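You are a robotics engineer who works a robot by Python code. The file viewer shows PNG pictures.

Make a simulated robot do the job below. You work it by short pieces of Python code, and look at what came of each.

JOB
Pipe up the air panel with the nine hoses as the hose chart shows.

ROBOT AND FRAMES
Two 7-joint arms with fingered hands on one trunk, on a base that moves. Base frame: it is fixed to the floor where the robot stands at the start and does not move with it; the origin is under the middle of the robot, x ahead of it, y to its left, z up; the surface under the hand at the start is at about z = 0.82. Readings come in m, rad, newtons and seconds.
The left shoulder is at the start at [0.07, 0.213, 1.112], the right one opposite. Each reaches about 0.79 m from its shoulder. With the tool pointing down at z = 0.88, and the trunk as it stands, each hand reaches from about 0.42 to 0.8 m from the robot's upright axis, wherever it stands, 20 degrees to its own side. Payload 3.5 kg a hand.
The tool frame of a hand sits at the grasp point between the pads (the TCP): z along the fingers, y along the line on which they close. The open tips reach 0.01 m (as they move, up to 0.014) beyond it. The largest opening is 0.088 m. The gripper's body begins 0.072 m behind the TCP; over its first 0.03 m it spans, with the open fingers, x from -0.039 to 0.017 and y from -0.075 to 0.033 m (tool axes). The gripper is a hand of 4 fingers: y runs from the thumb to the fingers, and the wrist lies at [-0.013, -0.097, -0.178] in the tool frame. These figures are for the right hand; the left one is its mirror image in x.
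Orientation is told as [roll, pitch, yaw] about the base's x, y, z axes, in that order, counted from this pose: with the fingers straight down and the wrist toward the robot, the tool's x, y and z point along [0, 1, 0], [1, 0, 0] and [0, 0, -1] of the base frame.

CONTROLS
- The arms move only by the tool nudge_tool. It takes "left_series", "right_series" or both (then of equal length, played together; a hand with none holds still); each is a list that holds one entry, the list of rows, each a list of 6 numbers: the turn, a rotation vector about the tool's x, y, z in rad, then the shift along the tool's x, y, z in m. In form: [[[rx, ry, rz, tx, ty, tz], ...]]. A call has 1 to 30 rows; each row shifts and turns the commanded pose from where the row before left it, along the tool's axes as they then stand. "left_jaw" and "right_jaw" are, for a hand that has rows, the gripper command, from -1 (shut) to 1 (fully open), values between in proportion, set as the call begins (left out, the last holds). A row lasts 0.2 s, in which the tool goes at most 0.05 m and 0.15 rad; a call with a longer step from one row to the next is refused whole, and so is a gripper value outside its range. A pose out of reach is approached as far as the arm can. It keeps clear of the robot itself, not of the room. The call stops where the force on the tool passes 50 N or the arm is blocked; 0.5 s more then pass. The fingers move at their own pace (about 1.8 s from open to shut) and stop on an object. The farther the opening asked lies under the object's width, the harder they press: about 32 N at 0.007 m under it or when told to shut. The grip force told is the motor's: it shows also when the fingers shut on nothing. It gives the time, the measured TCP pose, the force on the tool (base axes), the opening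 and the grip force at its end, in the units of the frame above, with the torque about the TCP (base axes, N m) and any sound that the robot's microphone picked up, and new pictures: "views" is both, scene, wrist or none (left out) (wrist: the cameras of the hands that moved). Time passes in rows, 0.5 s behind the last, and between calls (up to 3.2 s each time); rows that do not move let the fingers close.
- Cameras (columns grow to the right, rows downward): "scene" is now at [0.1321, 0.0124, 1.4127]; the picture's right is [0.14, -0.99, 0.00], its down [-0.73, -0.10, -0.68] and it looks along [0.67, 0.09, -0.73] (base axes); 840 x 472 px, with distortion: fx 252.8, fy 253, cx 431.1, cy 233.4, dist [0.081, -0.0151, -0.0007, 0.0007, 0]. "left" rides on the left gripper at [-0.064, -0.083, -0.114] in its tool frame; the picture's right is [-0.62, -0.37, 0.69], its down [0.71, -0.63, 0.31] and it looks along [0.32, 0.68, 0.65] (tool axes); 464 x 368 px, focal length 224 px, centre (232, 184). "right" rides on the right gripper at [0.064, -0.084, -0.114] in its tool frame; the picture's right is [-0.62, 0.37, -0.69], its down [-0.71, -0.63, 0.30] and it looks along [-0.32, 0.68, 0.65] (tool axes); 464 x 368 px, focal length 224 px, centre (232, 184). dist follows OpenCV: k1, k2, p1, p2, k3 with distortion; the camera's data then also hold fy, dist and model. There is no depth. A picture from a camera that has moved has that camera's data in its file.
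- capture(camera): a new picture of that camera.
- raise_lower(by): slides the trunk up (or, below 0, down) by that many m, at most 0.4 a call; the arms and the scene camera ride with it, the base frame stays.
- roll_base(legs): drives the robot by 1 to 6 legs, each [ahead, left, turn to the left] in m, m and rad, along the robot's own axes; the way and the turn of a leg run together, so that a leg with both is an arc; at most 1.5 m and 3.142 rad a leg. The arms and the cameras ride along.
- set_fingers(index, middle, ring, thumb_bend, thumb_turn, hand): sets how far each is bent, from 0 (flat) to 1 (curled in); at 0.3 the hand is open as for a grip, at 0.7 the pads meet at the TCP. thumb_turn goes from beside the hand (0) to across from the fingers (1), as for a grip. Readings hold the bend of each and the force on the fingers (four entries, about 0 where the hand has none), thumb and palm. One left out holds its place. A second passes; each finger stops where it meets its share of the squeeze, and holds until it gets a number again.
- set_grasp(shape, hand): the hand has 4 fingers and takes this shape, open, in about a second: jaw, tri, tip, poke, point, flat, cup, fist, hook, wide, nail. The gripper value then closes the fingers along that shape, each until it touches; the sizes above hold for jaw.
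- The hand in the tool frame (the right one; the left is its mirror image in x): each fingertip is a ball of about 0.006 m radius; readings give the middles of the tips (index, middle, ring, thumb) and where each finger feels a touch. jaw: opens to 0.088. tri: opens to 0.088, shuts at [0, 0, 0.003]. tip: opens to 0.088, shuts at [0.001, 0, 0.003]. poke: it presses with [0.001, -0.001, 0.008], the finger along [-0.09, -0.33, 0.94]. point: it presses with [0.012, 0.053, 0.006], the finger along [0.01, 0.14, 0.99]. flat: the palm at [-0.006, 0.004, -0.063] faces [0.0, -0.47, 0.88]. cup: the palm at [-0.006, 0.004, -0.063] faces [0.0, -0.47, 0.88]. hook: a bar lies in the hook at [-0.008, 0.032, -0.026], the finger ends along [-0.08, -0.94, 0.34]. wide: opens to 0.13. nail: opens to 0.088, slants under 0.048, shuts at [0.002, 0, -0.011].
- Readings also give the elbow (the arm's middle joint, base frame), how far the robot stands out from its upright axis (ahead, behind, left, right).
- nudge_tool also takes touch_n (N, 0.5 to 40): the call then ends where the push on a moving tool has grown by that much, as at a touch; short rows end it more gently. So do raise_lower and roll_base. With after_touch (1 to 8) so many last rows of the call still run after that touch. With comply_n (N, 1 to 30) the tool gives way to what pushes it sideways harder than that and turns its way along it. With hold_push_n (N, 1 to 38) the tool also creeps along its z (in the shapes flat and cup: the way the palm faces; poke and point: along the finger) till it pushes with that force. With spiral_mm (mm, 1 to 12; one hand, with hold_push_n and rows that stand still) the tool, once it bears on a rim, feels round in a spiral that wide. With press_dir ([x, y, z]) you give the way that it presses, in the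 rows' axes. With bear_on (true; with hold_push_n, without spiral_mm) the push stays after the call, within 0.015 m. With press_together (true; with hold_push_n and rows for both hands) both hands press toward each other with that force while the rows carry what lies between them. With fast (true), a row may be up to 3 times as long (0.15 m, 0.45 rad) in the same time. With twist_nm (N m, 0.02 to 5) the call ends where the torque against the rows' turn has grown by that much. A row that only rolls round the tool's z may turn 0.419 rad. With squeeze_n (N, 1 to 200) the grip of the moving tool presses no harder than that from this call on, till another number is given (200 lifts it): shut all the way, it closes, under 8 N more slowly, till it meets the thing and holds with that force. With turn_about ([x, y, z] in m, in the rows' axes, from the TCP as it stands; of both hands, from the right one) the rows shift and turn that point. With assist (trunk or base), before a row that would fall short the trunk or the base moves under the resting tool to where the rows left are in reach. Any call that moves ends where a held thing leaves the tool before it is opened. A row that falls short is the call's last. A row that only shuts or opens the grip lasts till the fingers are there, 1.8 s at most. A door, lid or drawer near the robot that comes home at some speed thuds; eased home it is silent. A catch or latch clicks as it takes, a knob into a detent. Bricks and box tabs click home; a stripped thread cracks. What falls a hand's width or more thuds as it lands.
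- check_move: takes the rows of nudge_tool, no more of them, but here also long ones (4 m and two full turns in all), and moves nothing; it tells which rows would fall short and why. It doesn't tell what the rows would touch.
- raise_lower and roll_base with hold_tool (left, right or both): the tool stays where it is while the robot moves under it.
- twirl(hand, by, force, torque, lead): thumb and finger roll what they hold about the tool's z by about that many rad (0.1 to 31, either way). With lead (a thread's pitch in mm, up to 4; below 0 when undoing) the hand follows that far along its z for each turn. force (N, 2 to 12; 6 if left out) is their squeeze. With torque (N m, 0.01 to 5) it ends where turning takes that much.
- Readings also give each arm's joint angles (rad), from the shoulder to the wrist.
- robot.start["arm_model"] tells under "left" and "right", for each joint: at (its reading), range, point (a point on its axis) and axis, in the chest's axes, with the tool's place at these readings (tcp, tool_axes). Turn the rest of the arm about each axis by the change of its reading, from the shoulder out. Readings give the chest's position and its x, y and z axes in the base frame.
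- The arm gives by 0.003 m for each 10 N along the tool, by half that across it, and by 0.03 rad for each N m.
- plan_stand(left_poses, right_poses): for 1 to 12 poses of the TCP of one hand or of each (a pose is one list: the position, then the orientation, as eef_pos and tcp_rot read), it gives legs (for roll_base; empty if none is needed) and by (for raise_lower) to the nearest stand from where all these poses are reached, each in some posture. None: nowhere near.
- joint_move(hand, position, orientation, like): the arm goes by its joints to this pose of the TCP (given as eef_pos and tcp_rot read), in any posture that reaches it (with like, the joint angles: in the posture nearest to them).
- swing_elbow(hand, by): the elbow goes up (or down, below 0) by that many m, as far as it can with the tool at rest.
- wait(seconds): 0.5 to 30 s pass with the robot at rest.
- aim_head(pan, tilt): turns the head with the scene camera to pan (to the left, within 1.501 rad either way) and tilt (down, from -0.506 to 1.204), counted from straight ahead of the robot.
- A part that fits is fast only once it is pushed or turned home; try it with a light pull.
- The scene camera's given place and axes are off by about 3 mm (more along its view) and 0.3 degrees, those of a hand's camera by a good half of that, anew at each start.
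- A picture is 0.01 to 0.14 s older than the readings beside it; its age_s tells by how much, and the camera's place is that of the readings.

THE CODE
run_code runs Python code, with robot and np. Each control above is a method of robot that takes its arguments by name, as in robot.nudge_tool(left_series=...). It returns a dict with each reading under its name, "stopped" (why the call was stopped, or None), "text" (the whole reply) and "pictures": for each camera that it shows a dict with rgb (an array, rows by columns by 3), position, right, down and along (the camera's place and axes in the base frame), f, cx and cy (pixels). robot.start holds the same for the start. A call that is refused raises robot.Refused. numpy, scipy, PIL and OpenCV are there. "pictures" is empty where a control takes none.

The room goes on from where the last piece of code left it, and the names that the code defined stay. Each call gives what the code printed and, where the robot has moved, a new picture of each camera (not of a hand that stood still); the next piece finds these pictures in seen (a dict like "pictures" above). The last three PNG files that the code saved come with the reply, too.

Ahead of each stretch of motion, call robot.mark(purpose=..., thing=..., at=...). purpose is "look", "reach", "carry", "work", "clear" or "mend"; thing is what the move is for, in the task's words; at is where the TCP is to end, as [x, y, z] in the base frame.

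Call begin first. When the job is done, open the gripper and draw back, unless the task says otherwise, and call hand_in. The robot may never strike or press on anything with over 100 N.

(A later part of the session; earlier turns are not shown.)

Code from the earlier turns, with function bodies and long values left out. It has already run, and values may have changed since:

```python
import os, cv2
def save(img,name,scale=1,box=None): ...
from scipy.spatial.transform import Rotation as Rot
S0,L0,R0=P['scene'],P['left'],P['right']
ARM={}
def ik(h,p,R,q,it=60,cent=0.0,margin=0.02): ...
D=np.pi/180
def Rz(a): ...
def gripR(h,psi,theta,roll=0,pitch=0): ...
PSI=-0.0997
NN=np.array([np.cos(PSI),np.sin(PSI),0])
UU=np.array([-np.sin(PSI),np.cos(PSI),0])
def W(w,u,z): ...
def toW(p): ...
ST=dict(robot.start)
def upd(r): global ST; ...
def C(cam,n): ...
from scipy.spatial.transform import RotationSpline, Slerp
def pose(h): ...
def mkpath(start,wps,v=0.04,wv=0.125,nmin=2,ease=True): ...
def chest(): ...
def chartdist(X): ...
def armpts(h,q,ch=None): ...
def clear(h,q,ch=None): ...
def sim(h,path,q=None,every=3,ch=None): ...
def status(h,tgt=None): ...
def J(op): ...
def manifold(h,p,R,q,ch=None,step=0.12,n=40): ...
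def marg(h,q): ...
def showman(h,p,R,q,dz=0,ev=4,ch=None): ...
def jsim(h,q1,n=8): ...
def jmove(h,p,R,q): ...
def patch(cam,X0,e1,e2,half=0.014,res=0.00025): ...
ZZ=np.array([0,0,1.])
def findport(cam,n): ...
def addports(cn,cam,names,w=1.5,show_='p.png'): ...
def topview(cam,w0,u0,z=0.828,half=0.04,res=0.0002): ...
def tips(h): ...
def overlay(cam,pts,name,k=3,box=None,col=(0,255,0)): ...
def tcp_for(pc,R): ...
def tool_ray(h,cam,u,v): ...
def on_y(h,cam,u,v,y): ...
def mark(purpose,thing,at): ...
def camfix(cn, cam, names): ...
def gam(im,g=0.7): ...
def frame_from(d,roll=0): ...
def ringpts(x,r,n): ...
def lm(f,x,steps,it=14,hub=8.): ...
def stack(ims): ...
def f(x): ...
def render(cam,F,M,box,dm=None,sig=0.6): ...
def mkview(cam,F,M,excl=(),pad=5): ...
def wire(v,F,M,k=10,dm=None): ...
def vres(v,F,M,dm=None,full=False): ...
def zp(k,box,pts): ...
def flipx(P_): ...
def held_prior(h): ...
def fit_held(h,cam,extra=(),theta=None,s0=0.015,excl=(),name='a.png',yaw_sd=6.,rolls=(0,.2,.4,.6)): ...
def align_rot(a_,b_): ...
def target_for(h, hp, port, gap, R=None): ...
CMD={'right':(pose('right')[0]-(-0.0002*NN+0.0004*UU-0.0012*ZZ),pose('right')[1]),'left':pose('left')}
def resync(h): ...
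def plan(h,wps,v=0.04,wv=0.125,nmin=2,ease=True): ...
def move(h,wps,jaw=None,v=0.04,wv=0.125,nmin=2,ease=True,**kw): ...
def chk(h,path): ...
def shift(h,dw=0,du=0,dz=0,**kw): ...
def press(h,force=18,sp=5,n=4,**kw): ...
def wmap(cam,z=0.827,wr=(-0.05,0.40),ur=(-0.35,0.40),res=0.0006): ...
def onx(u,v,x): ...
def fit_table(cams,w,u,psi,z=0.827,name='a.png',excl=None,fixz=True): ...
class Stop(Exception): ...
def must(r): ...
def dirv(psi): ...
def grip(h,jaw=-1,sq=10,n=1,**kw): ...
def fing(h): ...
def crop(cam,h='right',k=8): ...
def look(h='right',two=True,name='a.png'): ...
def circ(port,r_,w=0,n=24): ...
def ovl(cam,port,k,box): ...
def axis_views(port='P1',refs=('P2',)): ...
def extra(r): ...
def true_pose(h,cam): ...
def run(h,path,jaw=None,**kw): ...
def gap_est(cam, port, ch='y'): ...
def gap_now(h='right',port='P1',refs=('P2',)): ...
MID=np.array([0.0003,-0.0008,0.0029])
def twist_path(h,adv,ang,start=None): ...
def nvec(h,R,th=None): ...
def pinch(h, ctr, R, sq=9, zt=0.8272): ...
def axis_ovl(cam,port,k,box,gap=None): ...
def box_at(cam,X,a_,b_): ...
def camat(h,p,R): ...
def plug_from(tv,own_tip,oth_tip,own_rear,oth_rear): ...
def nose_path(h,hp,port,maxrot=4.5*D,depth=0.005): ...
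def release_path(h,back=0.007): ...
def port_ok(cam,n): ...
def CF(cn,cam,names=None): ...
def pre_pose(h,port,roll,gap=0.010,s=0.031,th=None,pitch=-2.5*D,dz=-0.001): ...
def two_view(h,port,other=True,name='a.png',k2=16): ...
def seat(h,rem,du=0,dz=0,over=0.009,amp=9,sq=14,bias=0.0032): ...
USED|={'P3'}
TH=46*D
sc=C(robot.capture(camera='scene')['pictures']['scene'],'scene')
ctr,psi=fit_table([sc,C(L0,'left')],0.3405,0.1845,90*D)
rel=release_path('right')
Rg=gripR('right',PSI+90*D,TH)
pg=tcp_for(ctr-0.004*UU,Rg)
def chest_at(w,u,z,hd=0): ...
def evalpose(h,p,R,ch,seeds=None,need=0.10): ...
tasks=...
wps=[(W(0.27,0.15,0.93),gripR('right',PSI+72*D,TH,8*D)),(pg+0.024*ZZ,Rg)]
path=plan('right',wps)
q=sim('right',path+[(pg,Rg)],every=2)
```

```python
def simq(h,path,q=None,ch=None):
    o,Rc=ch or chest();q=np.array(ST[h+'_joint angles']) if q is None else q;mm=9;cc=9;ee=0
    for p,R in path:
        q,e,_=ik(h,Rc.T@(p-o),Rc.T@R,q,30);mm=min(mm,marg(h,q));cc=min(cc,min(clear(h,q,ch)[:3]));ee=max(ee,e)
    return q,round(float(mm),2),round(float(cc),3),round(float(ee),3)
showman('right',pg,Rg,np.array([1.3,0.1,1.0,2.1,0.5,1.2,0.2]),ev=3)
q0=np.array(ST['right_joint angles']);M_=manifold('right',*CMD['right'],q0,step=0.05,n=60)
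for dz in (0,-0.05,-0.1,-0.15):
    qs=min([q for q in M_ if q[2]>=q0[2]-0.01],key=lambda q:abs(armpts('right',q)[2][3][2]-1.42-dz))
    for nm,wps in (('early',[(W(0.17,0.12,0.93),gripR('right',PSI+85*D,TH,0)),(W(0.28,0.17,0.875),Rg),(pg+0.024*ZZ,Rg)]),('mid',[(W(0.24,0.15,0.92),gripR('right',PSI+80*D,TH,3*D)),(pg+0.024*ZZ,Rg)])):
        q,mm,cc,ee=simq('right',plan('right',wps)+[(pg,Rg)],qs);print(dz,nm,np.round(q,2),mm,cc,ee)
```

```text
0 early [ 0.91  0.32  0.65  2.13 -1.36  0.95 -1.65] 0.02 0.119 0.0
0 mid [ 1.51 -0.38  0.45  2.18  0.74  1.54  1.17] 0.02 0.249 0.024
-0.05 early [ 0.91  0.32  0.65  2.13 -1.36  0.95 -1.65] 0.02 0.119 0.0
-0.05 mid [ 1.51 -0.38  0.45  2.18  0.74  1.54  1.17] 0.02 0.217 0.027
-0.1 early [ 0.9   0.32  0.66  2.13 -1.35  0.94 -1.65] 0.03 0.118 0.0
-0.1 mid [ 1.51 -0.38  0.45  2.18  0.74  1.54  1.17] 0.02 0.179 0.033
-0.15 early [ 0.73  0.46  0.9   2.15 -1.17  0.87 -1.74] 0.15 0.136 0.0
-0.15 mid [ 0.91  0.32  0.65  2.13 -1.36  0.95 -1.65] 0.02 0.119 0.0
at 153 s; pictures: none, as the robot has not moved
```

```python
ps={}
for c in ('scene','left','right'):
    r=robot.capture(camera=c); ps[c]=r['pictures'][c]
from PIL import Image
Image.fromarray(ps['scene']['rgb']).resize((1680,944),Image.LANCZOS).save('a.png')
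Image.fromarray(np.hstack([ps['left']['rgb'],ps['right']['rgb']])).resize((1856,736),Image.LANCZOS).save('b.png')
print(ST['text'][:3000])
print(TH/D, toW(pg), toW(ctr))
```

```text
time: 153.2
left_eef_pos: [0.7642, 0.6718, 1.0327]
left_tcp_rot: [-0.383, 0.003, -0.979]
left_contact_force: [0.3, 0.4, -0.1]
left_wrist_torque: [0.0, 0.03, -0.02]
left_width: 0.0284
left_grip_force: 0.1
left_shape: tip
left_bend: [0.55, 0.93, 0.95, 0.56, 1.0]
left_finger forces: [0.0, 0.1, 0.0, 0.0, 0.1, 0.0]
left_fingertips: [[-0.0007, 0.0211, 0.0037], [0.0074, -0.0027, -0.0387], [0.0214, -0.0057, -0.0464], [0.0002, -0.0209, 0.0022]]
left_joint angles: [2.019, 0.312, -0.265, 1.011, -1.213, -0.663, -0.204]
left_elbow: [0.5428, 0.7837, 1.3139]
right_eef_pos: [0.6535, 0.4, 1.0219]
right_tcp_rot: [0.763, 0.62, -1.163]
right_contact_force: [0.2, 0.0, -0.9]
right_wrist_torque: [0.0, -0.02, -0.01]
right_width: 0.0306
right_grip_force: 0.0
right_shape: tip
right_bend: [0.57, 0.93, 0.95, 0.55, 1.0]
right_finger forces: [0.1, 0.1, 0.1, 0.1, 0.0, 0.0]
right_fingertips: [[0.0004, 0.0202, 0.0027], [-0.0089, -0.0037, -0.0399], [-0.0214, -0.0068, -0.046], [0.0002, -0.0204, 0.0019]]
right_joint angles: [2.407, 0.178, 0.621, 2.253, 0.548, 0.342, 1.768]
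right_elbow: [0.4433, 0.2291, 1.4221]
trunk travel left (down, up): [-0.784, 0.056]
robot x, y, heading: [0.1797, 0.5035, -0.096]
stands out: [0.631, 0.265, 0.452, 0.318]
chest position: [0.1864, 0.5053, 1.2192]
chest axes: [[0.9956, -0.0937, -0.004], [0.0937, 0.9956, -0.0008], [0.004, 0.0004, 1.0]]
head pan, tilt: [-0.101, 0.798]
46.0 [0.3387 0.1811 0.8282] [0.3393 0.1872 0.826 ]
at 153 s; pictures: a.png, b.png
```

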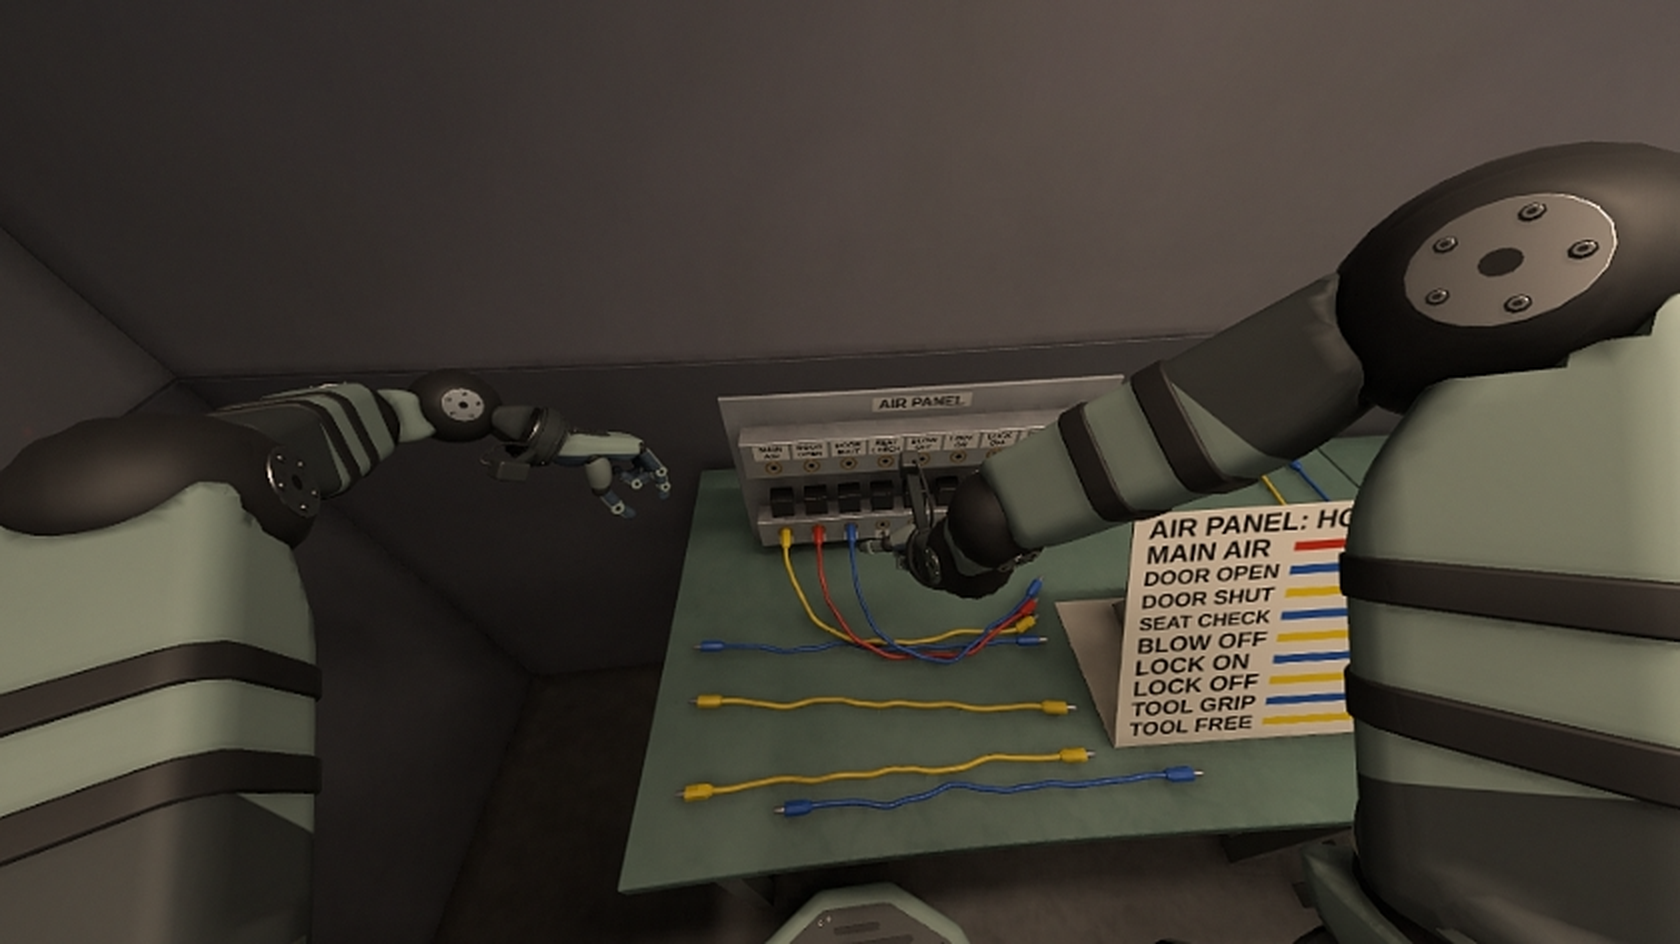

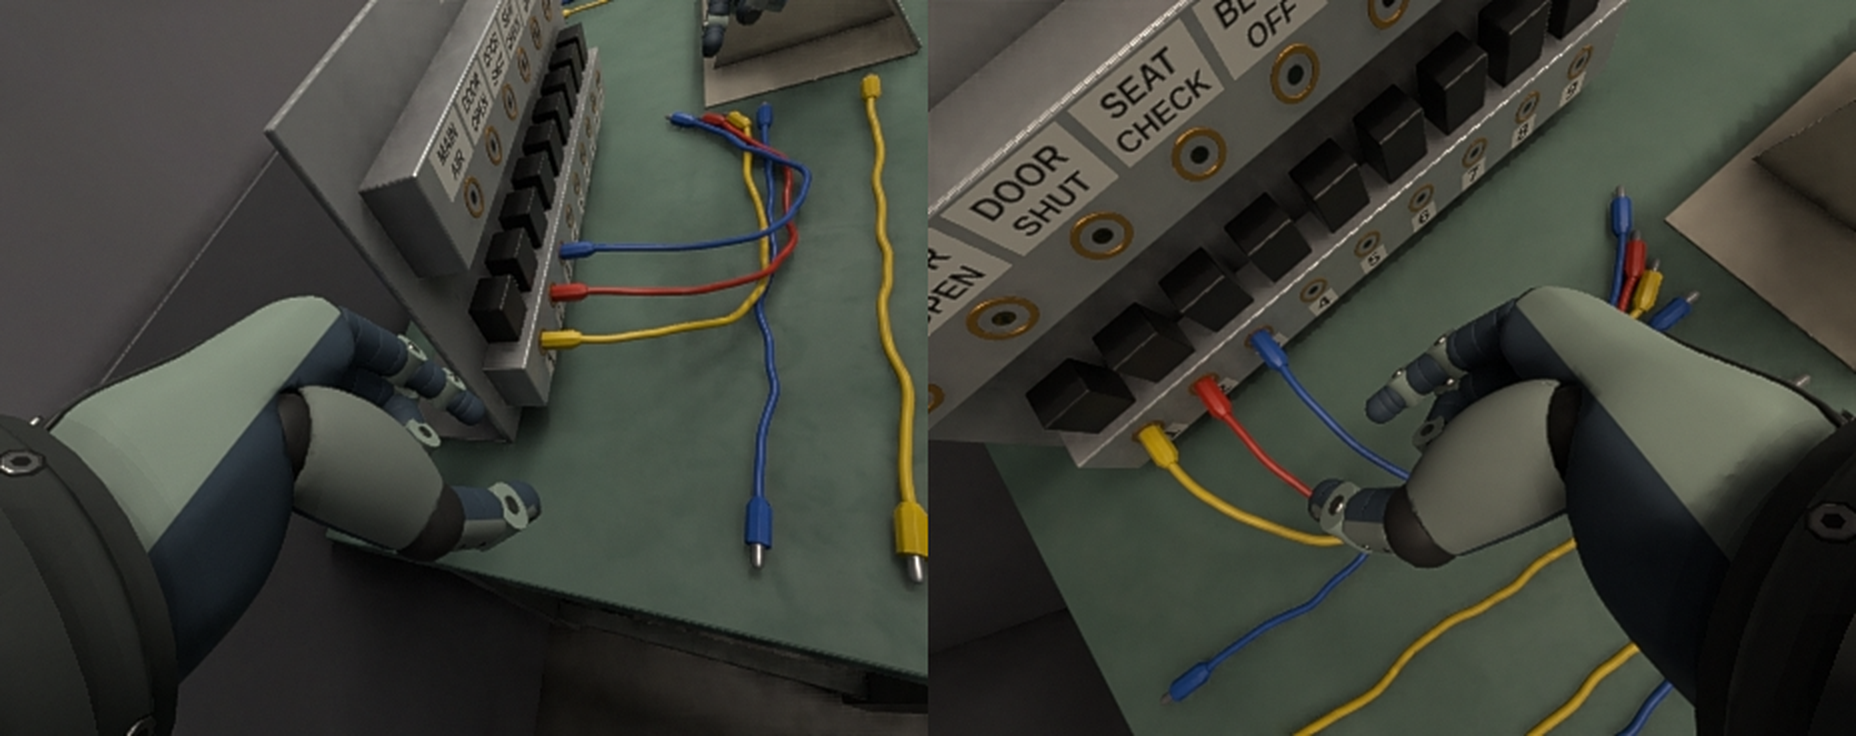

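```python
o0,Rc0=chest()
print(toW(o0))
def sim_base(h,ch1,q=None,n=10,p=None):
    o0,R0=chest();q=np.array(ST[h+'_joint angles']) if q is None else q;pp,RR=p or pose(h)
    fr=Slerp([0,1],Rot.from_matrix([R0,ch1[1]]));mm=9;cc=9
    for t in np.linspace(0,1,n+1)[1:]:
        ch=(o0+(ch1[0]-o0)*t,fr(t).as_matrix());q,m,c,e=simq(h,[(pp,RR)],q,ch);mm=min(mm,m);cc=min(cc,c)
    return q,mm,cc,e
for st in [(0.60,0.12),(0.60,0.05),(0.60,0.0),(0.58,-0.03),(0.6,-0.05)]:
    ch=chest_at(*st,1.219)
    q,mm,cc,e=sim_base('right',ch);ql,ml,cl,el=sim_base('left',ch)
    print(st,'R',np.round(q,2),mm,cc,e,'L',np.round(ql,2),ml,cl,el)
    for wp in ([(W(.17,.12,.93),gripR('right',PSI+85*D,TH,0)),(W(.28,.17,.875),Rg),(pg+.024*ZZ,Rg)],[(W(.27,.16,.91),Rg),(pg+.024*ZZ,Rg)],[(pg+.07*ZZ+0.02*NN,Rg),(pg+.024*ZZ,Rg)]):
        path=plan('right',wp);r=simq('right',path,q,ch)
        pp,Rp=pre_pose('right','P4',50*D)
        p2=mkpath((pg,Rg),[(pg+.04*ZZ+.01*NN,Rg),(W(.2,.1,.93),gripR('right',PSI+45*D,TH,25*D)),(pp-.03*NN+.005*ZZ,Rp),(pp,Rp)])
        r2=simq('right',[(pg,Rg)]+p2,r[0],ch)
        print('    ',np.round(r[0],2),r[1:],'->',np.round(r2[0],2),r2[1:])
```

```text
[0.6058 0.1259 1.2192]
(0.6, 0.12) R [2.4  0.15 0.64 2.24 0.55 0.33 1.79] 0.27 0.249 0.0 L [ 2.03  0.33 -0.3   1.04 -1.22 -0.65 -0.23] 0.24 0.656 0.0
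     [ 0.86  0.31  0.72  2.21 -1.45  0.98 -1.84] (0.02, 0.115, 0.0) -> [ 0.37 -0.07  2.55  1.66 -1.13  1.45 -1.61] (0.02, 0.119, 0.144)
     [ 0.86  0.31  0.72  2.21 -1.45  0.98 -1.84] (0.02, 0.116, 0.0) -> [ 0.37 -0.07  2.55  1.66 -1.13  1.45 -1.61] (0.02, 0.119, 0.144)
     [ 1.28 -0.12  0.83  2.21  1.45  1.61  1.3 ] (0.02, 0.169, 0.448) -> [ 0.33  0.01  2.55  1.72 -0.73  1.48 -1.2 ] (0.02, 0.111, 0.025)
(0.6, 0.05) R [ 2.37 -0.06  0.77  2.11  0.63  0.25  1.96] 0.28 0.249 0.0 L [ 1.89  0.56 -0.07  0.75 -1.26 -0.95 -0.17] 0.2 0.605 0.0
     [ 1.44 -0.26  0.77  2.1   0.55  1.42  0.6 ] (0.06, 0.181, 0.0) -> [ 0.43  0.04  2.54  1.64  0.22  1.49 -0.18] (0.03, 0.103, 0.0)
     [ 1.41 -0.3   0.82  2.08  0.93  1.41  0.93] (0.02, 0.192, 0.0) -> [ 0.45  0.05  2.55  1.63  0.36  1.49 -0.07] (0.02, 0.104, 0.012)
     [ 1.38 -0.38  0.83  2.04  1.29  1.4   1.3 ] (0.02, 0.213, 0.007) -> [ 0.45  0.05  2.55  1.63  0.36  1.49 -0.07] (0.02, 0.107, 0.023)
(0.6, 0.0) R [ 2.35 -0.19  0.85  1.98  0.68  0.17  2.03] 0.21 0.249 0.0 L [ 1.76  0.72  0.33  0.58 -1.05 -1.3  -0.33] 0.21 0.568 0.0
     [ 1.37 -0.37  0.9   1.93  0.87  1.33  0.8 ] (0.02, 0.176, 0.0) -> [ 0.6  -0.01  2.44  1.47  0.66  1.46  0.36] (0.02, 0.095, 0.008)
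     [ 1.38 -0.38  0.9   1.92  0.9   1.32  0.84] (0.02, 0.179, 0.001) -> [ 0.6  -0.01  2.44  1.47  0.67  1.46  0.36] (0.02, 0.095, 0.008)
     [ 1.38 -0.38  0.89  1.92  0.91  1.32  0.85] (0.02, 0.179, 0.003) -> [ 0.6  -0.01  2.44  1.47  0.67  1.46  0.36] (0.02, 0.095, 0.009)
(0.58, -0.03) R [ 2.36 -0.28  0.92  1.95  0.73  0.14  2.13] 0.12 0.249 0.0 L [ 1.78  0.79  0.32  0.6  -1.06 -1.35 -0.37] 0.18 0.535 0.0
     [ 1.24 -0.38  0.99  1.84  0.9   1.36  0.67] (0.02, 0.143, 0.001) -> [ 0.59 -0.05  2.34  1.49  0.54  1.5   0.33] (0.02, 0.081, 0.012)
     [ 1.24 -0.38  0.99  1.84  0.91  1.36  0.68] (0.02, 0.143, 0.003) -> [ 0.59 -0.05  2.34  1.49  0.54  1.5   0.33] (0.02, 0.081, 0.012)
     [ 1.24 -0.38  0.99  1.84  0.92  1.36  0.69] (0.02, 0.143, 0.047) -> [ 0.59 -0.05  2.34  1.49  0.54  1.5   0.33] (0.02, 0.081, 0.013)
(0.6, -0.05) R [ 2.32 -0.32  0.9   1.82  0.72  0.08  2.07] 0.08 0.249 0.0 L [ 1.64  0.76  0.62  0.39 -0.66 -1.56 -0.68] 0.21 0.532 0.0
     [ 1.28 -0.38  0.97  1.77  0.68  1.28  0.48] (0.02, 0.148, 0.002) -> [ 0.68 -0.1   2.31  1.33  0.52  1.44  0.35] (0.02, 0.087, 0.007)
     [ 1.28 -0.38  0.97  1.77  0.68  1.28  0.48] (0.02, 0.148, 0.002) -> [ 0.68 -0.1   2.31  1.33  0.52  1.44  0.35] (0.02, 0.087, 0.007)
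     [ 1.28 -0.38  0.97  1.77  0.68  1.28  0.48] (0.02, 0.148, 0.011) -> [ 0.68 -0.1   2.31  1.33  0.52  1.44  0.35] (0.02, 0.087, 0.007)
at 153 s; pictures: none, as the robot has not moved
```

```python
print(ARM['right']['lim'].T)
q0=np.array(ST['right_joint angles'])
print('now');showman('right',*pose('right'),q0,ev=5)
print('grasp');showman('right',pg,Rg,np.array([1.3,0.3,1.0,2.0,0.0,0.9,0.]),ev=4)
pp,Rp=pre_pose('right','P4',50*D)
print('P4');showman('right',pp,Rp,q0,ev=4)
```

```text
[[-1.1519 -0.4014 -2.5656  0.0349 -1.4661 -2.0071 -3.002 ]
 [ 2.9671  2.5656  2.5656  2.5133  1.4661  2.0071  3.002 ]]
now
   [ 2.62 -0.38  0.14  2.25 -0.16  0.31  1.94] m0.02 elb [0.38 0.03 1.44] [0.412, 0.289, 0.249, 0.24, 0.263]
   [ 2.53 -0.06  0.39  2.25  0.23  0.31  1.84] m0.27 elb [ 0.35 -0.06  1.44] [0.398, 0.287, 0.249, 0.24, 0.263]
   [2.36 0.24 0.68 2.24 0.62 0.34 1.74] m0.28 elb [ 0.31 -0.14  1.41] [0.359, 0.285, 0.249, 0.24, 0.263]
   [2.12 0.45 1.01 2.22 0.98 0.39 1.65] m0.29 elb [ 0.29 -0.19  1.35] [0.297, 0.267, 0.249, 0.24, 0.263]
   [1.82 0.55 1.39 2.2  1.3  0.46 1.59] m0.16 elb [ 0.27 -0.21  1.28] [0.229, 0.223, 0.249, 0.24, 0.263]
grasp
   [ 0.97  0.25  0.56  2.12 -1.45  0.98 -1.61] m0.02 elb [ 0.31 -0.14  1.03] [0.123, 0.123, 0.261, 0.301, 0.383]
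   [ 0.78  0.43  0.84  2.15 -1.21  0.89 -1.72] m0.26 elb [ 0.35 -0.19  1.01] [0.135, 0.135, 0.269, 0.301, 0.383]
   [ 0.54  0.55  1.15  2.16 -0.99  0.82 -1.83] m0.35 elb [ 0.41 -0.22  0.98] [0.17, 0.17, 0.276, 0.301, 0.383]
   [ 0.27  0.59  1.47  2.17 -0.8   0.77 -1.93] m0.34 elb [ 0.47 -0.23  0.97] [0.212, 0.211, 0.283, 0.301, 0.383]
   [ 0.    0.57  1.8   2.18 -0.6   0.73 -2.04] m0.33 elb [ 0.53 -0.22  0.96] [0.258, 0.248, 0.289, 0.301, 0.383]
   [-0.25  0.47  2.11  2.19 -0.39  0.7  -2.16] m0.32 elb [ 0.59 -0.2   0.95] [0.31, 0.28, 0.294, 0.301, 0.383]
   [-0.47  0.3   2.39  2.19 -0.15  0.68 -2.29] m0.18 elb [ 0.65 -0.16  0.95] [0.367, 0.3, 0.299, 0.301, 0.383]
P4
   [ 2.05 -0.38  0.    1.76 -0.01  0.27  2.52] m0.02 elb [0.28 0.03 1.32] [0.342, 0.225, 0.217, 0.217, 0.225]
   [ 2.02 -0.17  0.22  1.76  0.2   0.28  2.35] m0.23 elb [ 0.26 -0.03  1.32] [0.31, 0.222, 0.217, 0.217, 0.226]
   [1.94 0.06 0.48 1.74 0.44 0.33 2.15] m0.46 elb [ 0.25 -0.09  1.3 ] [0.261, 0.208, 0.216, 0.217, 0.226]
   [1.8  0.26 0.76 1.72 0.66 0.41 1.95] m0.66 elb [ 0.25 -0.14  1.27] [0.212, 0.18, 0.212, 0.217, 0.226]
   [1.62 0.41 1.07 1.7  0.86 0.52 1.78] m0.61 elb [ 0.25 -0.18  1.22] [0.168, 0.147, 0.204, 0.217, 0.226]
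   [1.41 0.49 1.39 1.67 1.02 0.64 1.61] m0.44 elb [ 0.26 -0.2   1.17] [0.139, 0.121, 0.195, 0.217, 0.226]
   [1.18 0.51 1.73 1.64 1.16 0.78 1.45] m0.30 elb [ 0.28 -0.2   1.12] [0.127, 0.107, 0.184, 0.217, 0.226]
   [0.96 0.47 2.07 1.62 1.28 0.93 1.28] m0.19 elb [ 0.3  -0.19  1.07] [0.121, 0.103, 0.172, 0.217, 0.226]
   [0.76 0.37 2.39 1.6  1.37 1.11 1.09] m0.10 elb [ 0.32 -0.17  1.03] [0.122, 0.106, 0.159, 0.217, 0.226]
at 153 s; pictures: none, as the robot has not moved
```

```python
import time
def allq(h,p,R,ch=None,ns=12,step=0.25,seed=0):
    o,Rc=ch or chest();lim=ARM[h]['lim'];rng=np.random.default_rng(seed);out=[]
    for i in range(ns):
        q0=lim[:,0]+(lim[:,1]-lim[:,0])*(0.15+0.7*rng.random(7))
        q,e,_=ik(h,Rc.T@(p-o),Rc.T@R,q0,80)
        if e>1e-3 or any(np.linalg.norm(q-x)<step*0.9 for x in out): continue
        out+=manifold(h,p,R,q,ch,step=step,n=30)
    return out
pp,Rp=pre_pose('right','P4',50*D)
p2=mkpath((pg,Rg),[(pg+.04*ZZ+.01*NN,Rg),(W(.2,.1,.93),gripR('right',PSI+45*D,TH,25*D)),(pp-.03*NN+.005*ZZ,Rp),(pp,Rp)])
t0=time.time()
for st in [(0.606,0.126),(0.60,0.0),(0.68,0.126),(0.68,0.05),(0.68,0.2)]:
    ch=chest_at(*st,1.219);res=[]
    for q in allq('right',pg,Rg,ch):
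        if marg('right',q)<0.1: continue
        r=simq('right',[(pg,Rg)]+p2,q,ch);res.append((min(r[1],.3)+3*min(r[2]-.1,0)-5*r[3],q,r))
    res.sort(key=lambda x:-x[0]);print(st,len(res),round(time.time()-t0))
    for s,q,r in res[:3]: print('   ',np.round(q,2),'m%.2f'%marg('right',q),'->',np.round(r[0],2),r[1:])
```

```text
(0.606, 0.126) 12 2
    [ 0.9   0.33  0.67  2.13 -1.32  0.94 -1.63] m0.15 -> [ 0.36 -0.07  2.55  1.66 -1.02  1.45 -1.54] (0.02, 0.122, 0.154)
    [ 0.79  0.42  0.82  2.14 -1.2   0.9  -1.69] m0.27 -> [ 0.36 -0.07  2.55  1.66 -1.02  1.45 -1.54] (0.02, 0.132, 0.154)
    [ 0.68  0.49  0.98  2.15 -1.08  0.86 -1.75] m0.36 -> [ 0.36 -0.07  2.55  1.66 -1.02  1.45 -1.54] (0.02, 0.147, 0.154)
(0.6, 0.0) 21 3
    [ 1.1  -0.14  0.7   1.86 -0.75  1.3  -0.84] m0.26 -> [ 0.5  -0.16  2.31  1.43 -0.89  1.43 -1.06] (0.24, 0.099, 0.0)
    [ 1.16 -0.17  0.69  1.87 -0.6   1.32 -0.65] m0.24 -> [ 0.5  -0.13  2.3   1.46 -0.75  1.45 -0.92] (0.24, 0.099, 0.0)
    [ 1.21 -0.19  0.69  1.89 -0.45  1.33 -0.47] m0.21 -> [ 0.5  -0.1   2.3   1.48 -0.61  1.47 -0.78] (0.21, 0.098, 0.0)
(0.68, 0.126) 16 5
    [ 1.5  -0.09  0.22  2.02 -0.94  1.1  -0.48] m0.31 -> [1.45 0.34 1.32 1.28 0.88 0.43 1.41] (0.3, 0.165, 0.0)
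    [ 1.44  0.04  0.33  2.03 -0.91  1.05 -0.63] m0.45 -> [1.39 0.36 1.45 1.27 0.92 0.49 1.33] (0.3, 0.159, 0.0)
    [ 1.36  0.17  0.45  2.03 -0.86  1.   -0.77] m0.48 -> [1.31 0.37 1.58 1.26 0.96 0.55 1.25] (0.3, 0.154, 0.0)
(0.68, 0.05) 18 6
    [ 1.59 -0.29  0.48  1.91 -0.12  1.15  0.26] m0.11 -> [1.26 0.14 1.69 1.07 1.01 0.66 1.22] (0.11, 0.142, 0.0)
    [ 1.53 -0.2   0.53  1.91 -0.21  1.14  0.06] m0.20 -> [1.14 0.14 1.93 1.07 1.02 0.82 1.03] (0.02, 0.134, 0.0)
    [ 1.46 -0.11  0.58  1.9  -0.3   1.12 -0.14] m0.29 -> [1.14 0.14 1.93 1.07 1.02 0.82 1.03] (0.02, 0.134, 0.002)
(0.68, 0.2) 15 7
    [ 1.43  0.22  0.16  2.1  -1.2   0.87 -0.9 ] m0.26 -> [1.84 0.24 0.48 1.44 0.35 0.13 1.83] (0.21, 0.214, 0.0)
    [ 1.38  0.35  0.29  2.11 -1.08  0.82 -0.97] m0.39 -> [1.78 0.33 0.66 1.43 0.48 0.17 1.7 ] (0.2, 0.206, 0.0)
    [ 1.32  0.48  0.43  2.12 -0.96  0.78 -1.03] m0.39 -> [1.7  0.41 0.84 1.41 0.59 0.22 1.57] (0.2, 0.198, 0.0)
at 153 s; pictures: none, as the robot has not moved
```

```python
o0,Rc0=chest()
for st in [(0.68,0.126),(0.69,0.15),(0.70,0.126),(0.69,0.10)]:
    ch=(W(*st,1.219),Rc0);dlt=ch[0]-o0
    for hold in (0,1):
        if hold: q,mm,cc,e=sim_base('right',ch);start=pose('right')
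        else: q=np.array(ST['right_joint angles']);start=(pose('right')[0]+dlt,pose('right')[1])
        for wp in ([(W(.27,.16,.91),Rg),(pg+.024*ZZ,Rg)],[(W(.22,.14,.93),gripR('right',PSI+85*D,TH,0)),(W(.30,.175,.875),Rg),(pg+.024*ZZ,Rg)],[(pg+.06*ZZ,Rg),(pg+.024*ZZ,Rg)]):
            path=mkpath(start,wp);r=simq('right',path,q,ch);r2=simq('right',[(pg,Rg)]+p2,r[0],ch)
            print(st,hold,np.round(r[0],2),r[1:],'->',np.round(r2[0],2),r2[1:])
```

```text
(0.68, 0.126) 0 [ 1.58 -0.08  0.23  2.11 -0.96  1.12 -0.5 ] (0.25, 0.239, 0.0) -> [1.45 0.36 1.33 1.3  0.89 0.44 1.41] (0.29, 0.163, 0.0)
(0.68, 0.126) 0 [ 1.58 -0.09  0.22  2.11 -0.96  1.13 -0.48] (0.25, 0.227, 0.0) -> [1.46 0.36 1.32 1.3  0.88 0.43 1.42] (0.29, 0.164, 0.0)
(0.68, 0.126) 0 [ 1.72 -0.38  0.22  2.18  0.89  1.41  1.84] (0.02, 0.248, 0.149) -> [1.79 0.13 0.64 1.37 0.52 0.15 1.89] (0.02, 0.205, 0.161)
(0.68, 0.126) 1 [ 1.6  -0.13  0.19  2.11 -0.97  1.14 -0.43] (0.27, 0.241, 0.0) -> [1.48 0.36 1.29 1.31 0.87 0.41 1.44] (0.26, 0.165, 0.0)
(0.68, 0.126) 1 [ 1.61 -0.16  0.17  2.11 -0.97  1.15 -0.4 ] (0.24, 0.228, 0.0) -> [1.49 0.35 1.27 1.31 0.86 0.41 1.45] (0.23, 0.166, 0.0)
(0.68, 0.126) 1 [ 1.72 -0.38  0.22  2.18  0.88  1.41  1.83] (0.02, 0.248, 0.149) -> [1.79 0.13 0.64 1.37 0.52 0.15 1.89] (0.02, 0.205, 0.161)
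(0.69, 0.15) 0 [ 1.52  0.13  0.29  2.13 -0.97  1.   -0.7 ] (0.24, 0.223, 0.0) -> [1.59 0.35 1.06 1.31 0.74 0.28 1.52] (0.28, 0.185, 0.0)
(0.69, 0.15) 0 [ 1.54  0.1   0.27  2.13 -0.99  1.01 -0.67] (0.25, 0.226, 0.0) -> [1.61 0.34 1.03 1.31 0.72 0.27 1.54] (0.28, 0.187, 0.0)
(0.69, 0.15) 0 [ 1.65 -0.38 -0.11  2.11 -1.22  1.17 -0.28] (0.02, 0.257, 0.0) -> [1.78 0.19 0.64 1.35 0.5  0.13 1.82] (0.04, 0.207, 0.0)
(0.69, 0.15) 1 [ 1.55  0.08  0.24  2.12 -1.01  1.02 -0.65] (0.36, 0.232, 0.0) -> [1.62 0.33 1.   1.31 0.71 0.26 1.56] (0.28, 0.188, 0.0)
(0.69, 0.15) 1 [ 1.56  0.05  0.22  2.12 -1.02  1.03 -0.63] (0.39, 0.226, 0.0) -> [1.63 0.32 0.98 1.31 0.7  0.25 1.58] (0.28, 0.189, 0.0)
(0.69, 0.15) 1 [ 1.65 -0.38 -0.11  2.11 -1.22  1.17 -0.28] (0.02, 0.257, 0.0) -> [1.78 0.19 0.64 1.35 0.5  0.13 1.82] (0.04, 0.207, 0.0)
(0.7, 0.126) 0 [ 1.63 -0.04  0.27  2.08 -0.78  1.07 -0.34] (0.26, 0.244, 0.0) -> [1.54 0.28 1.15 1.2  0.79 0.29 1.48] (0.34, 0.183, 0.0)
(0.7, 0.126) 0 [ 1.63 -0.06  0.26  2.08 -0.78  1.07 -0.32] (0.27, 0.231, 0.0) -> [1.55 0.28 1.13 1.2  0.79 0.28 1.49] (0.32, 0.183, 0.0)
(0.7, 0.126) 0 [ 1.75 -0.38  0.06  2.08 -0.79  1.16  0.07] (0.02, 0.273, 0.0) -> [1.67 0.2  0.86 1.23 0.65 0.16 1.68] (0.02, 0.198, 0.0)
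(0.7, 0.126) 1 [ 1.65 -0.11  0.22  2.08 -0.79  1.09 -0.27] (0.29, 0.246, 0.0) -> [1.57 0.27 1.09 1.2  0.76 0.26 1.52] (0.27, 0.186, 0.0)
(0.7, 0.126) 1 [ 1.66 -0.13  0.21  2.08 -0.79  1.09 -0.25] (0.27, 0.232, 0.0) -> [1.57 0.26 1.07 1.2  0.76 0.26 1.53] (0.26, 0.187, 0.0)
(0.7, 0.126) 1 [ 1.75 -0.38  0.06  2.08 -0.79  1.16  0.07] (0.02, 0.262, 0.0) -> [1.67 0.2  0.86 1.23 0.65 0.16 1.68] (0.02, 0.198, 0.0)
(0.69, 0.1) 0 [ 1.69 -0.22  0.3   2.07 -0.55  1.16  0.  ] (0.18, 0.251, 0.0) -> [1.44 0.27 1.35 1.19 0.9  0.42 1.41] (0.14, 0.165, 0.0)
(0.69, 0.1) 0 [ 1.69 -0.22  0.3   2.06 -0.55  1.15 -0.01] (0.19, 0.235, 0.0) -> [1.44 0.27 1.35 1.19 0.9  0.42 1.4 ] (0.15, 0.165, 0.0)
(0.69, 0.1) 0 [ 1.77 -0.38  0.23  2.07 -0.45  1.19  0.28] (0.02, 0.285, 0.0) -> [1.52 0.23 1.18 1.21 0.83 0.33 1.52] (0.02, 0.174, 0.0)
(0.69, 0.1) 1 [ 1.72 -0.27  0.27  2.07 -0.52  1.17  0.09] (0.13, 0.249, 0.0) -> [1.48 0.25 1.28 1.19 0.87 0.38 1.45] (0.09, 0.169, 0.0)
(0.69, 0.1) 1 [ 1.72 -0.28  0.27  2.07 -0.52  1.17  0.09] (0.13, 0.237, 0.0) -> [1.48 0.25 1.28 1.19 0.87 0.38 1.45] (0.09, 0.169, 0.0)
(0.69, 0.1) 1 [ 1.77 -0.38  0.23  2.07 -0.45  1.19  0.28] (0.02, 0.262, 0.0) -> [1.52 0.23 1.18 1.21 0.83 0.33 1.52] (0.02, 0.174, 0.0)
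at 153 s; pictures: none, as the robot has not moved
```

```python
mark('reach','blue hose for port 4',pg)
r=must(upd(robot.roll_base(legs=[[-0.085,0.01,0.0]])));resync('right');resync('left')
print(ST['robot x, y, heading'],toW(chest()[0]))
path=plan('right',[(W(.27,.16,.91),Rg),(pg+.024*ZZ,Rg)])
print(simq('right',path));c=chk('right',path)
```

```text
[0.0955, 0.5229, -0.091] [0.692  0.1332 1.2192]
(array([ 1.5812,  0.0021,  0.2626,  2.1008, -0.898 ,  1.0671, -0.4991]), 0.25, 0.24, 0.0)
every row is in reach
at 155 s; pictures: scene, right, left
```

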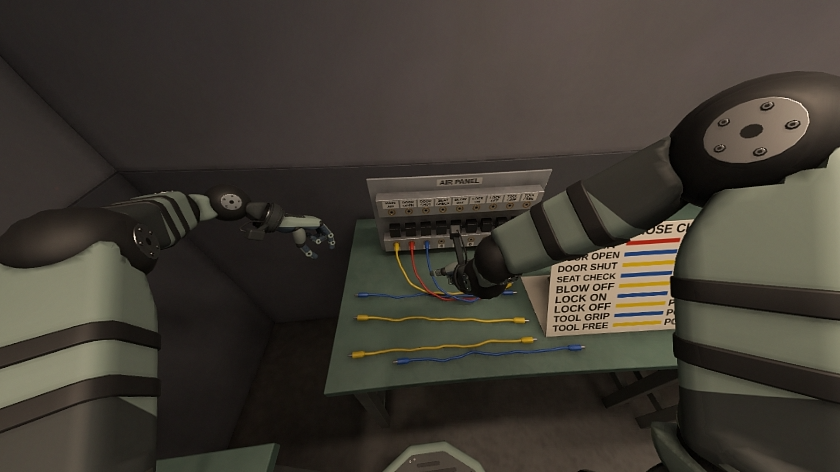

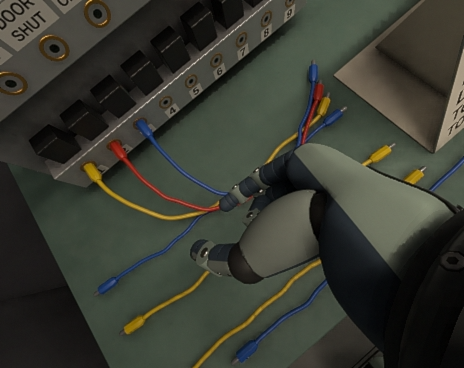

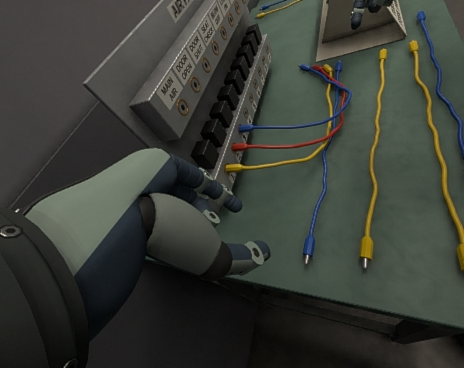

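```python
r=must(run('right',path,jaw=J(0.03),views='wrist'))
cam=CF('right',r['pictures']['right'])
im=topview(cam,0.3393,0.187,.827)
save(stack([im]),'a.png')
ctr,psi_=fit_table([cam],0.3393,0.187,90*D,name='b.png')
print(toW(tips('right')))
```

```text
right W[0.3386 0.1816 0.8546] F[0.6, 0.0, 0.4] w0.0321 grip0.0 stop=None err [-0.1  0.4  2.4] 0.005 
   q [ 1.59 -0.    0.25  2.12 -0.93  1.08 -0.52] elb [ 0.33 -0.07  1.2 ] chart [0.242, 0.242, 0.255, 0.31, 0.389] chestz 1.2193
  refs ['P4', 'P5'] camfix right [-0.3  0.4  0.4 -1.5 -1.6  0.4] [-0.01  0.05 -0.04  0.02]
plug centre W [0.3433 0.1855 0.8308] psi 73.3 roll 0 pitch -26.6 cost 74.3
[[0.3176 0.1829 0.853 ]
 [0.3424 0.1475 0.8771]
 [0.3456 0.1343 0.8729]
 [0.3607 0.1828 0.8534]]
at 158 s; pictures: scene, right, a.png, b.png
```

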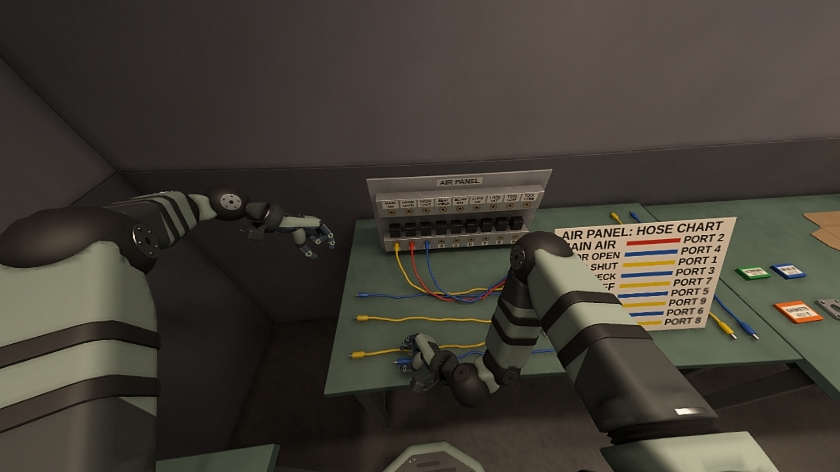

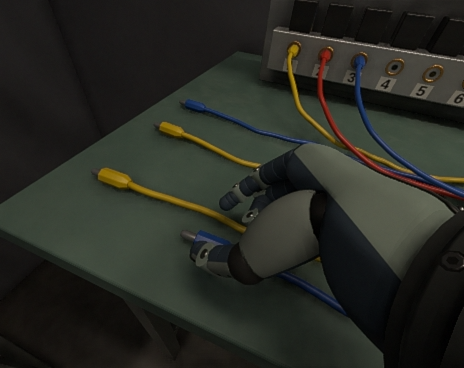

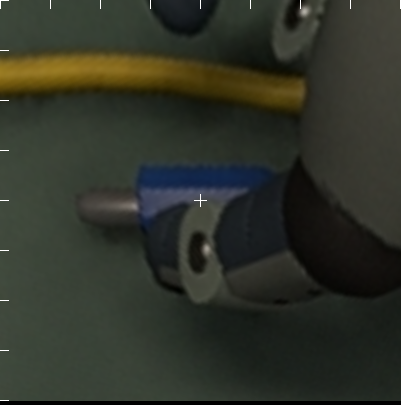

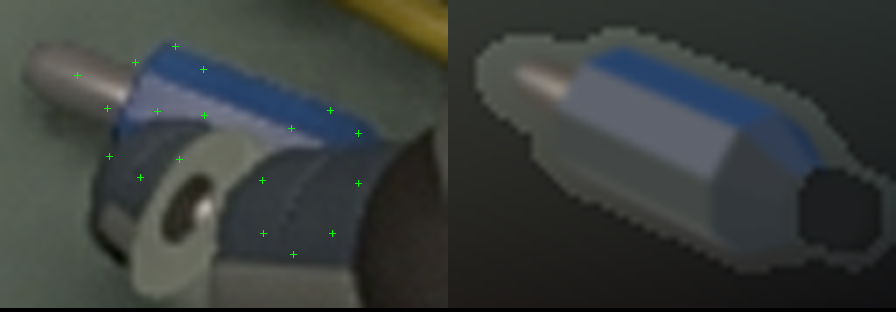

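```python
def pinch(h,ctr,R,sq=12,zt=0.8272,op=None):
    m=MID*[1 if h=='right' else -1,1,1];c_=np.array(ctr,float);c_[2]=zt;pg=c_-R@m
    off=0.6*(CMD[h][0]-pose(h)[0]);pg=pg+off
    d_=CMD[h][0][2]-pg[2]
    wps=[(pg+min(0.012,d_*.5)*ZZ,R),(pg,R)] if d_>0.008 else [(pg,R)]
    r=move(h,wps,v=0.01,touch_n=3.5,jaw=None if op is None else J(op))
    print('   mid',toW(pose(h)[0]+pose(h)[1]@m),'want',toW(c_))
    if abs((pose(h)[0]+pose(h)[1]@m)[2]-zt)>0.003: raise Stop('not down')
    r=grip(h,sq=sq,n=4,views='wrist')
    if ST[h+'_width']<0.006 or ST[h+'_grip_force']<2: raise Stop('no grip')
    return r
r=pinch('right',W(0.3403,0.1835,0.827),Rg,sq=12,op=0.021)
save(crop(r['pictures']['right']['rgb'],(150,188,256,262),8) if False else cv2.resize(gam(r['pictures']['right']['rgb'][170:270,140:280]),None,fx=7,fy=7,interpolation=cv2.INTER_CUBIC),'a.png')
```

```text
right W[0.339  0.1809 0.831 ] F[0.8, -0.5, -0.3] w0.0206 grip0.0 stop=stopped in row 4 (right hand): the force on the tool changed by as much as was asked; the commanded pose now lies on the row's line, as far along as the tool got err [-0.6 -0.1  3. ] 0.003 
   q [ 1.51 -0.02  0.23  2.03 -0.95  1.06 -0.52] elb [ 0.33 -0.06  1.17] chart [0.237, 0.237, 0.247, 0.302, 0.384] chestz 1.2192
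   mid [0.3398 0.1832 0.8291] want [0.3403 0.1835 0.8272]
right W[0.3384 0.1809 0.8302] F[0.0, 0.1, 0.3] w0.0108 grip5.5 stop=None 
   q [ 1.51 -0.02  0.23  2.03 -0.96  1.07 -0.53] elb [ 0.33 -0.06  1.17] chart [0.237, 0.237, 0.247, 0.303, 0.384] chestz 1.2192
   tips [0.0009, 0.0115, 0.0033] [0.001, -0.0122, 0.0017] ff [4.5, 0.1, 0.0, 0.1, 4.7, 0.0] touch [[-0.0005, 0.0069, 0.0038], None, None, [0.001, -0.0072, 0.0033]] t 161.8
at 162 s; pictures: scene, right, a.png
```

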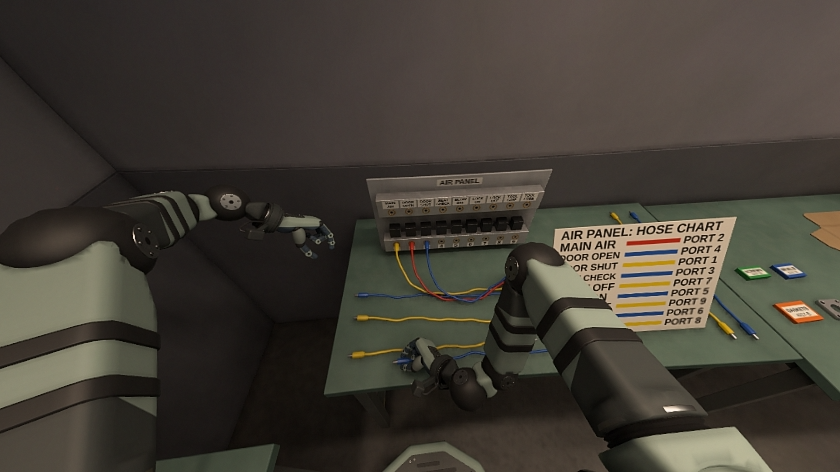

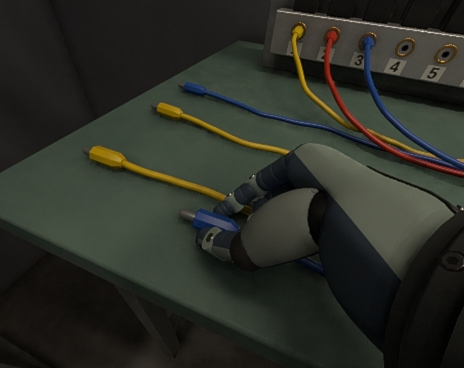

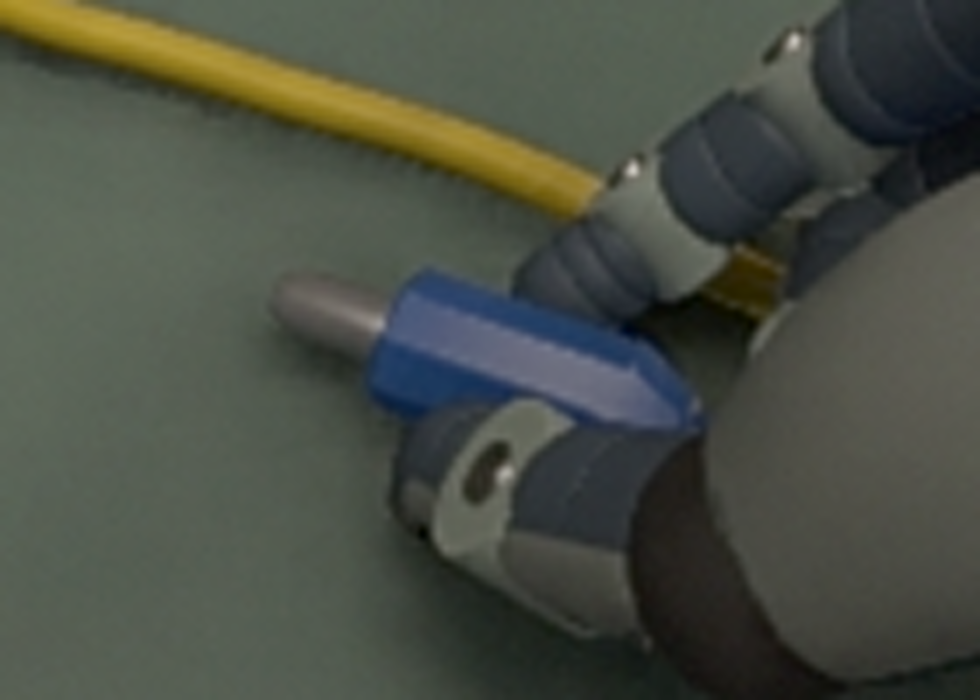

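```python
pp,Rp=pre_pose('right','P4',50*D)
for wp in ([(pg+.03*ZZ+.012*UU,Rg),(W(.30,.26,.935),gripR('right',PSI+80*D,TH,5*D)),(W(.17,.15,.95),gripR('right',PSI+40*D,TH,30*D)),(pp-.035*NN+.012*ZZ+.005*UU,Rp),(pp,Rp)],
           [(pg+.03*ZZ+.015*UU,Rg),(W(.30,.28,.94),gripR('right',PSI+80*D,TH,10*D)),(W(.17,.16,.95),gripR('right',PSI+40*D,TH,35*D)),(pp-.035*NN+.012*ZZ+.005*UU,Rp),(pp,Rp)]):
    path=plan('right',wp);print(len(path),simq('right',path))
    print([np.round(toW(camat('right',p,R)),3).tolist() for p,R in path[-5:]] if 'camat' in globals() else '')
chk('right',path);
```

```text
19 (array([1.1523, 0.383 , 1.8948, 1.2033, 1.0104, 0.6962, 1.0137]), 0.12, 0.15, 0.0)
Traceback (most recent call last):
  File "code94", line 6, in <module>
    print([np.round(toW(camat('right',p,R)),3).tolist() for p,R in path[-5:]] if 'camat' in globals() else '')
                    ~~~^^^^^^^^^^^^^^^^^^^^
  File "code5", line 48, in toW
    def toW(p): d=np.array(p)-PC;return np.stack([-d@NN,d@UU,d[...,2]],-1)
                  ~~~~~~~~~~~^~~
TypeError: unsupported operand type(s) for -: 'dict' and 'float'
at 162 s; pictures: none, as the robot has not moved
```

```python
def camW(h,p,R): return toW(p+R@np.array([0.064 if h=='right' else -0.064,-0.084,-0.114]))
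for wp in ([(pg+.03*ZZ+.012*UU,Rg),(W(.30,.26,.935),gripR('right',PSI+80*D,TH,5*D)),(W(.17,.15,.95),gripR('right',PSI+40*D,TH,30*D)),(pp-.035*NN+.012*ZZ+.005*UU,Rp),(pp,Rp)],
           [(pg+.03*ZZ+.012*UU,Rg),(W(.29,.26,.935),gripR('right',PSI+80*D,TH,15*D)),(W(.17,.16,.95),gripR('right',PSI+45*D,TH,45*D)),(pp-.035*NN+.012*ZZ+.005*UU,Rp),(pp,Rp)],
           [(pg+.03*ZZ+.012*UU,Rg),(W(.29,.26,.935),gripR('right',PSI+85*D,TH,20*D)),(W(.17,.16,.94),gripR('right',PSI+60*D,TH,50*D)),(pp-.035*NN+.012*ZZ+.005*UU,gripR('right',PSI+10*D,TH,50*D)),(pp,Rp)],
           [(pg+.03*ZZ+.012*UU,Rg),(W(.29,.26,.935),gripR('right',PSI+90*D,TH,0*D)),(W(.17,.16,.94),gripR('right',PSI+70*D,TH,20*D)),(pp-.035*NN+.012*ZZ+.005*UU,gripR('right',PSI+10*D,TH,45*D)),(pp,Rp)]):
    path=plan('right',wp);print(len(path),simq('right',path),[round(camW('right',p,R)[0],3) for p,R in path[-5:]])
```

```text
19 (array([1.1523, 0.383 , 1.8948, 1.2033, 1.0104, 0.6962, 1.0137]), 0.12, 0.15, 0.0) [np.float64(0.142), np.float64(0.127), np.float64(0.109), np.float64(0.083), np.float64(0.07)]
19 (array([1.4394, 0.3652, 1.3527, 1.2451, 0.8731, 0.4141, 1.3574]), 0.36, 0.169, 0.0) [np.float64(0.135), np.float64(0.124), np.float64(0.109), np.float64(0.083), np.float64(0.07)]
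19 (array([1.5422, 0.3266, 1.1511, 1.2659, 0.7935, 0.3207, 1.4873]), 0.36, 0.173, 0.0) [np.float64(0.119), np.float64(0.111), np.float64(0.098), np.float64(0.079), np.float64(0.07)]
20 (array([1.469 , 0.3561, 1.2955, 1.2508, 0.8522, 0.3869, 1.3938]), 0.36, 0.172, 0.0) [np.float64(0.126), np.float64(0.114), np.float64(0.097), np.float64(0.079), np.float64(0.07)]
at 162 s; pictures: none, as the robot has not moved
```

```python
wp=[(pg+.03*ZZ+.012*UU,Rg),(W(.29,.26,.935),gripR('right',PSI+80*D,TH,15*D)),(W(.17,.16,.95),gripR('right',PSI+45*D,TH,45*D)),(pp-.035*NN+.012*ZZ+.005*UU,Rp),(pp,Rp)]
path=plan('right',wp,v=0.035)
mark('carry','blue hose to port 4',pp)
r=must(run('right',path,jaw=-1,squeeze_n=14));fing('right')
tv=two_view('right','P4')
```

```text
right W[0.0423 0.0493 0.887 ] F[0.3, 1.2, 0.7] w0.0107 grip5.8 stop=None err [-1.1  0.4 -1. ] 0.006 
   q [1.51 0.35 1.22 1.27 0.82 0.36 1.44] elb [ 0.34 -0.15  1.19] chart [0.215, 0.175, 0.201, 0.216, 0.224] chestz 1.2209
   tips [0.0003, 0.0113, 0.0029] [0.0006, -0.0111, 0.0022] ff [4.6, 0.0, 0.1, 0.0, 4.1, 0.1] touch [[-0.0001, 0.0072, 0.0043], None, None, [-0.0002, -0.0061, 0.0041]] t 166.5
  refs ['P4', 'P5', 'P6'] camfix right [-0.4  0.9 -0.2 -1.  -0.5 -0.3] [ 0.02  0.05 -0.11  0.06  0.05 -0.03]
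  refs ['T1', 'T2', 'T3', 'T4', 'T5', 'T6', 'P4', 'P5'] camfix left [ 0.8  0.2 -0.1 -0.6  1.6 -0.6] [ 0.13  0.06  0.15  0.05  0.01 -0.1  -0.03 -0.12 -0.16 -0.08 -0.12 -0.02  0.24  0.23 -0.1   0.08]
at 166 s; pictures: scene, right, a.png
```

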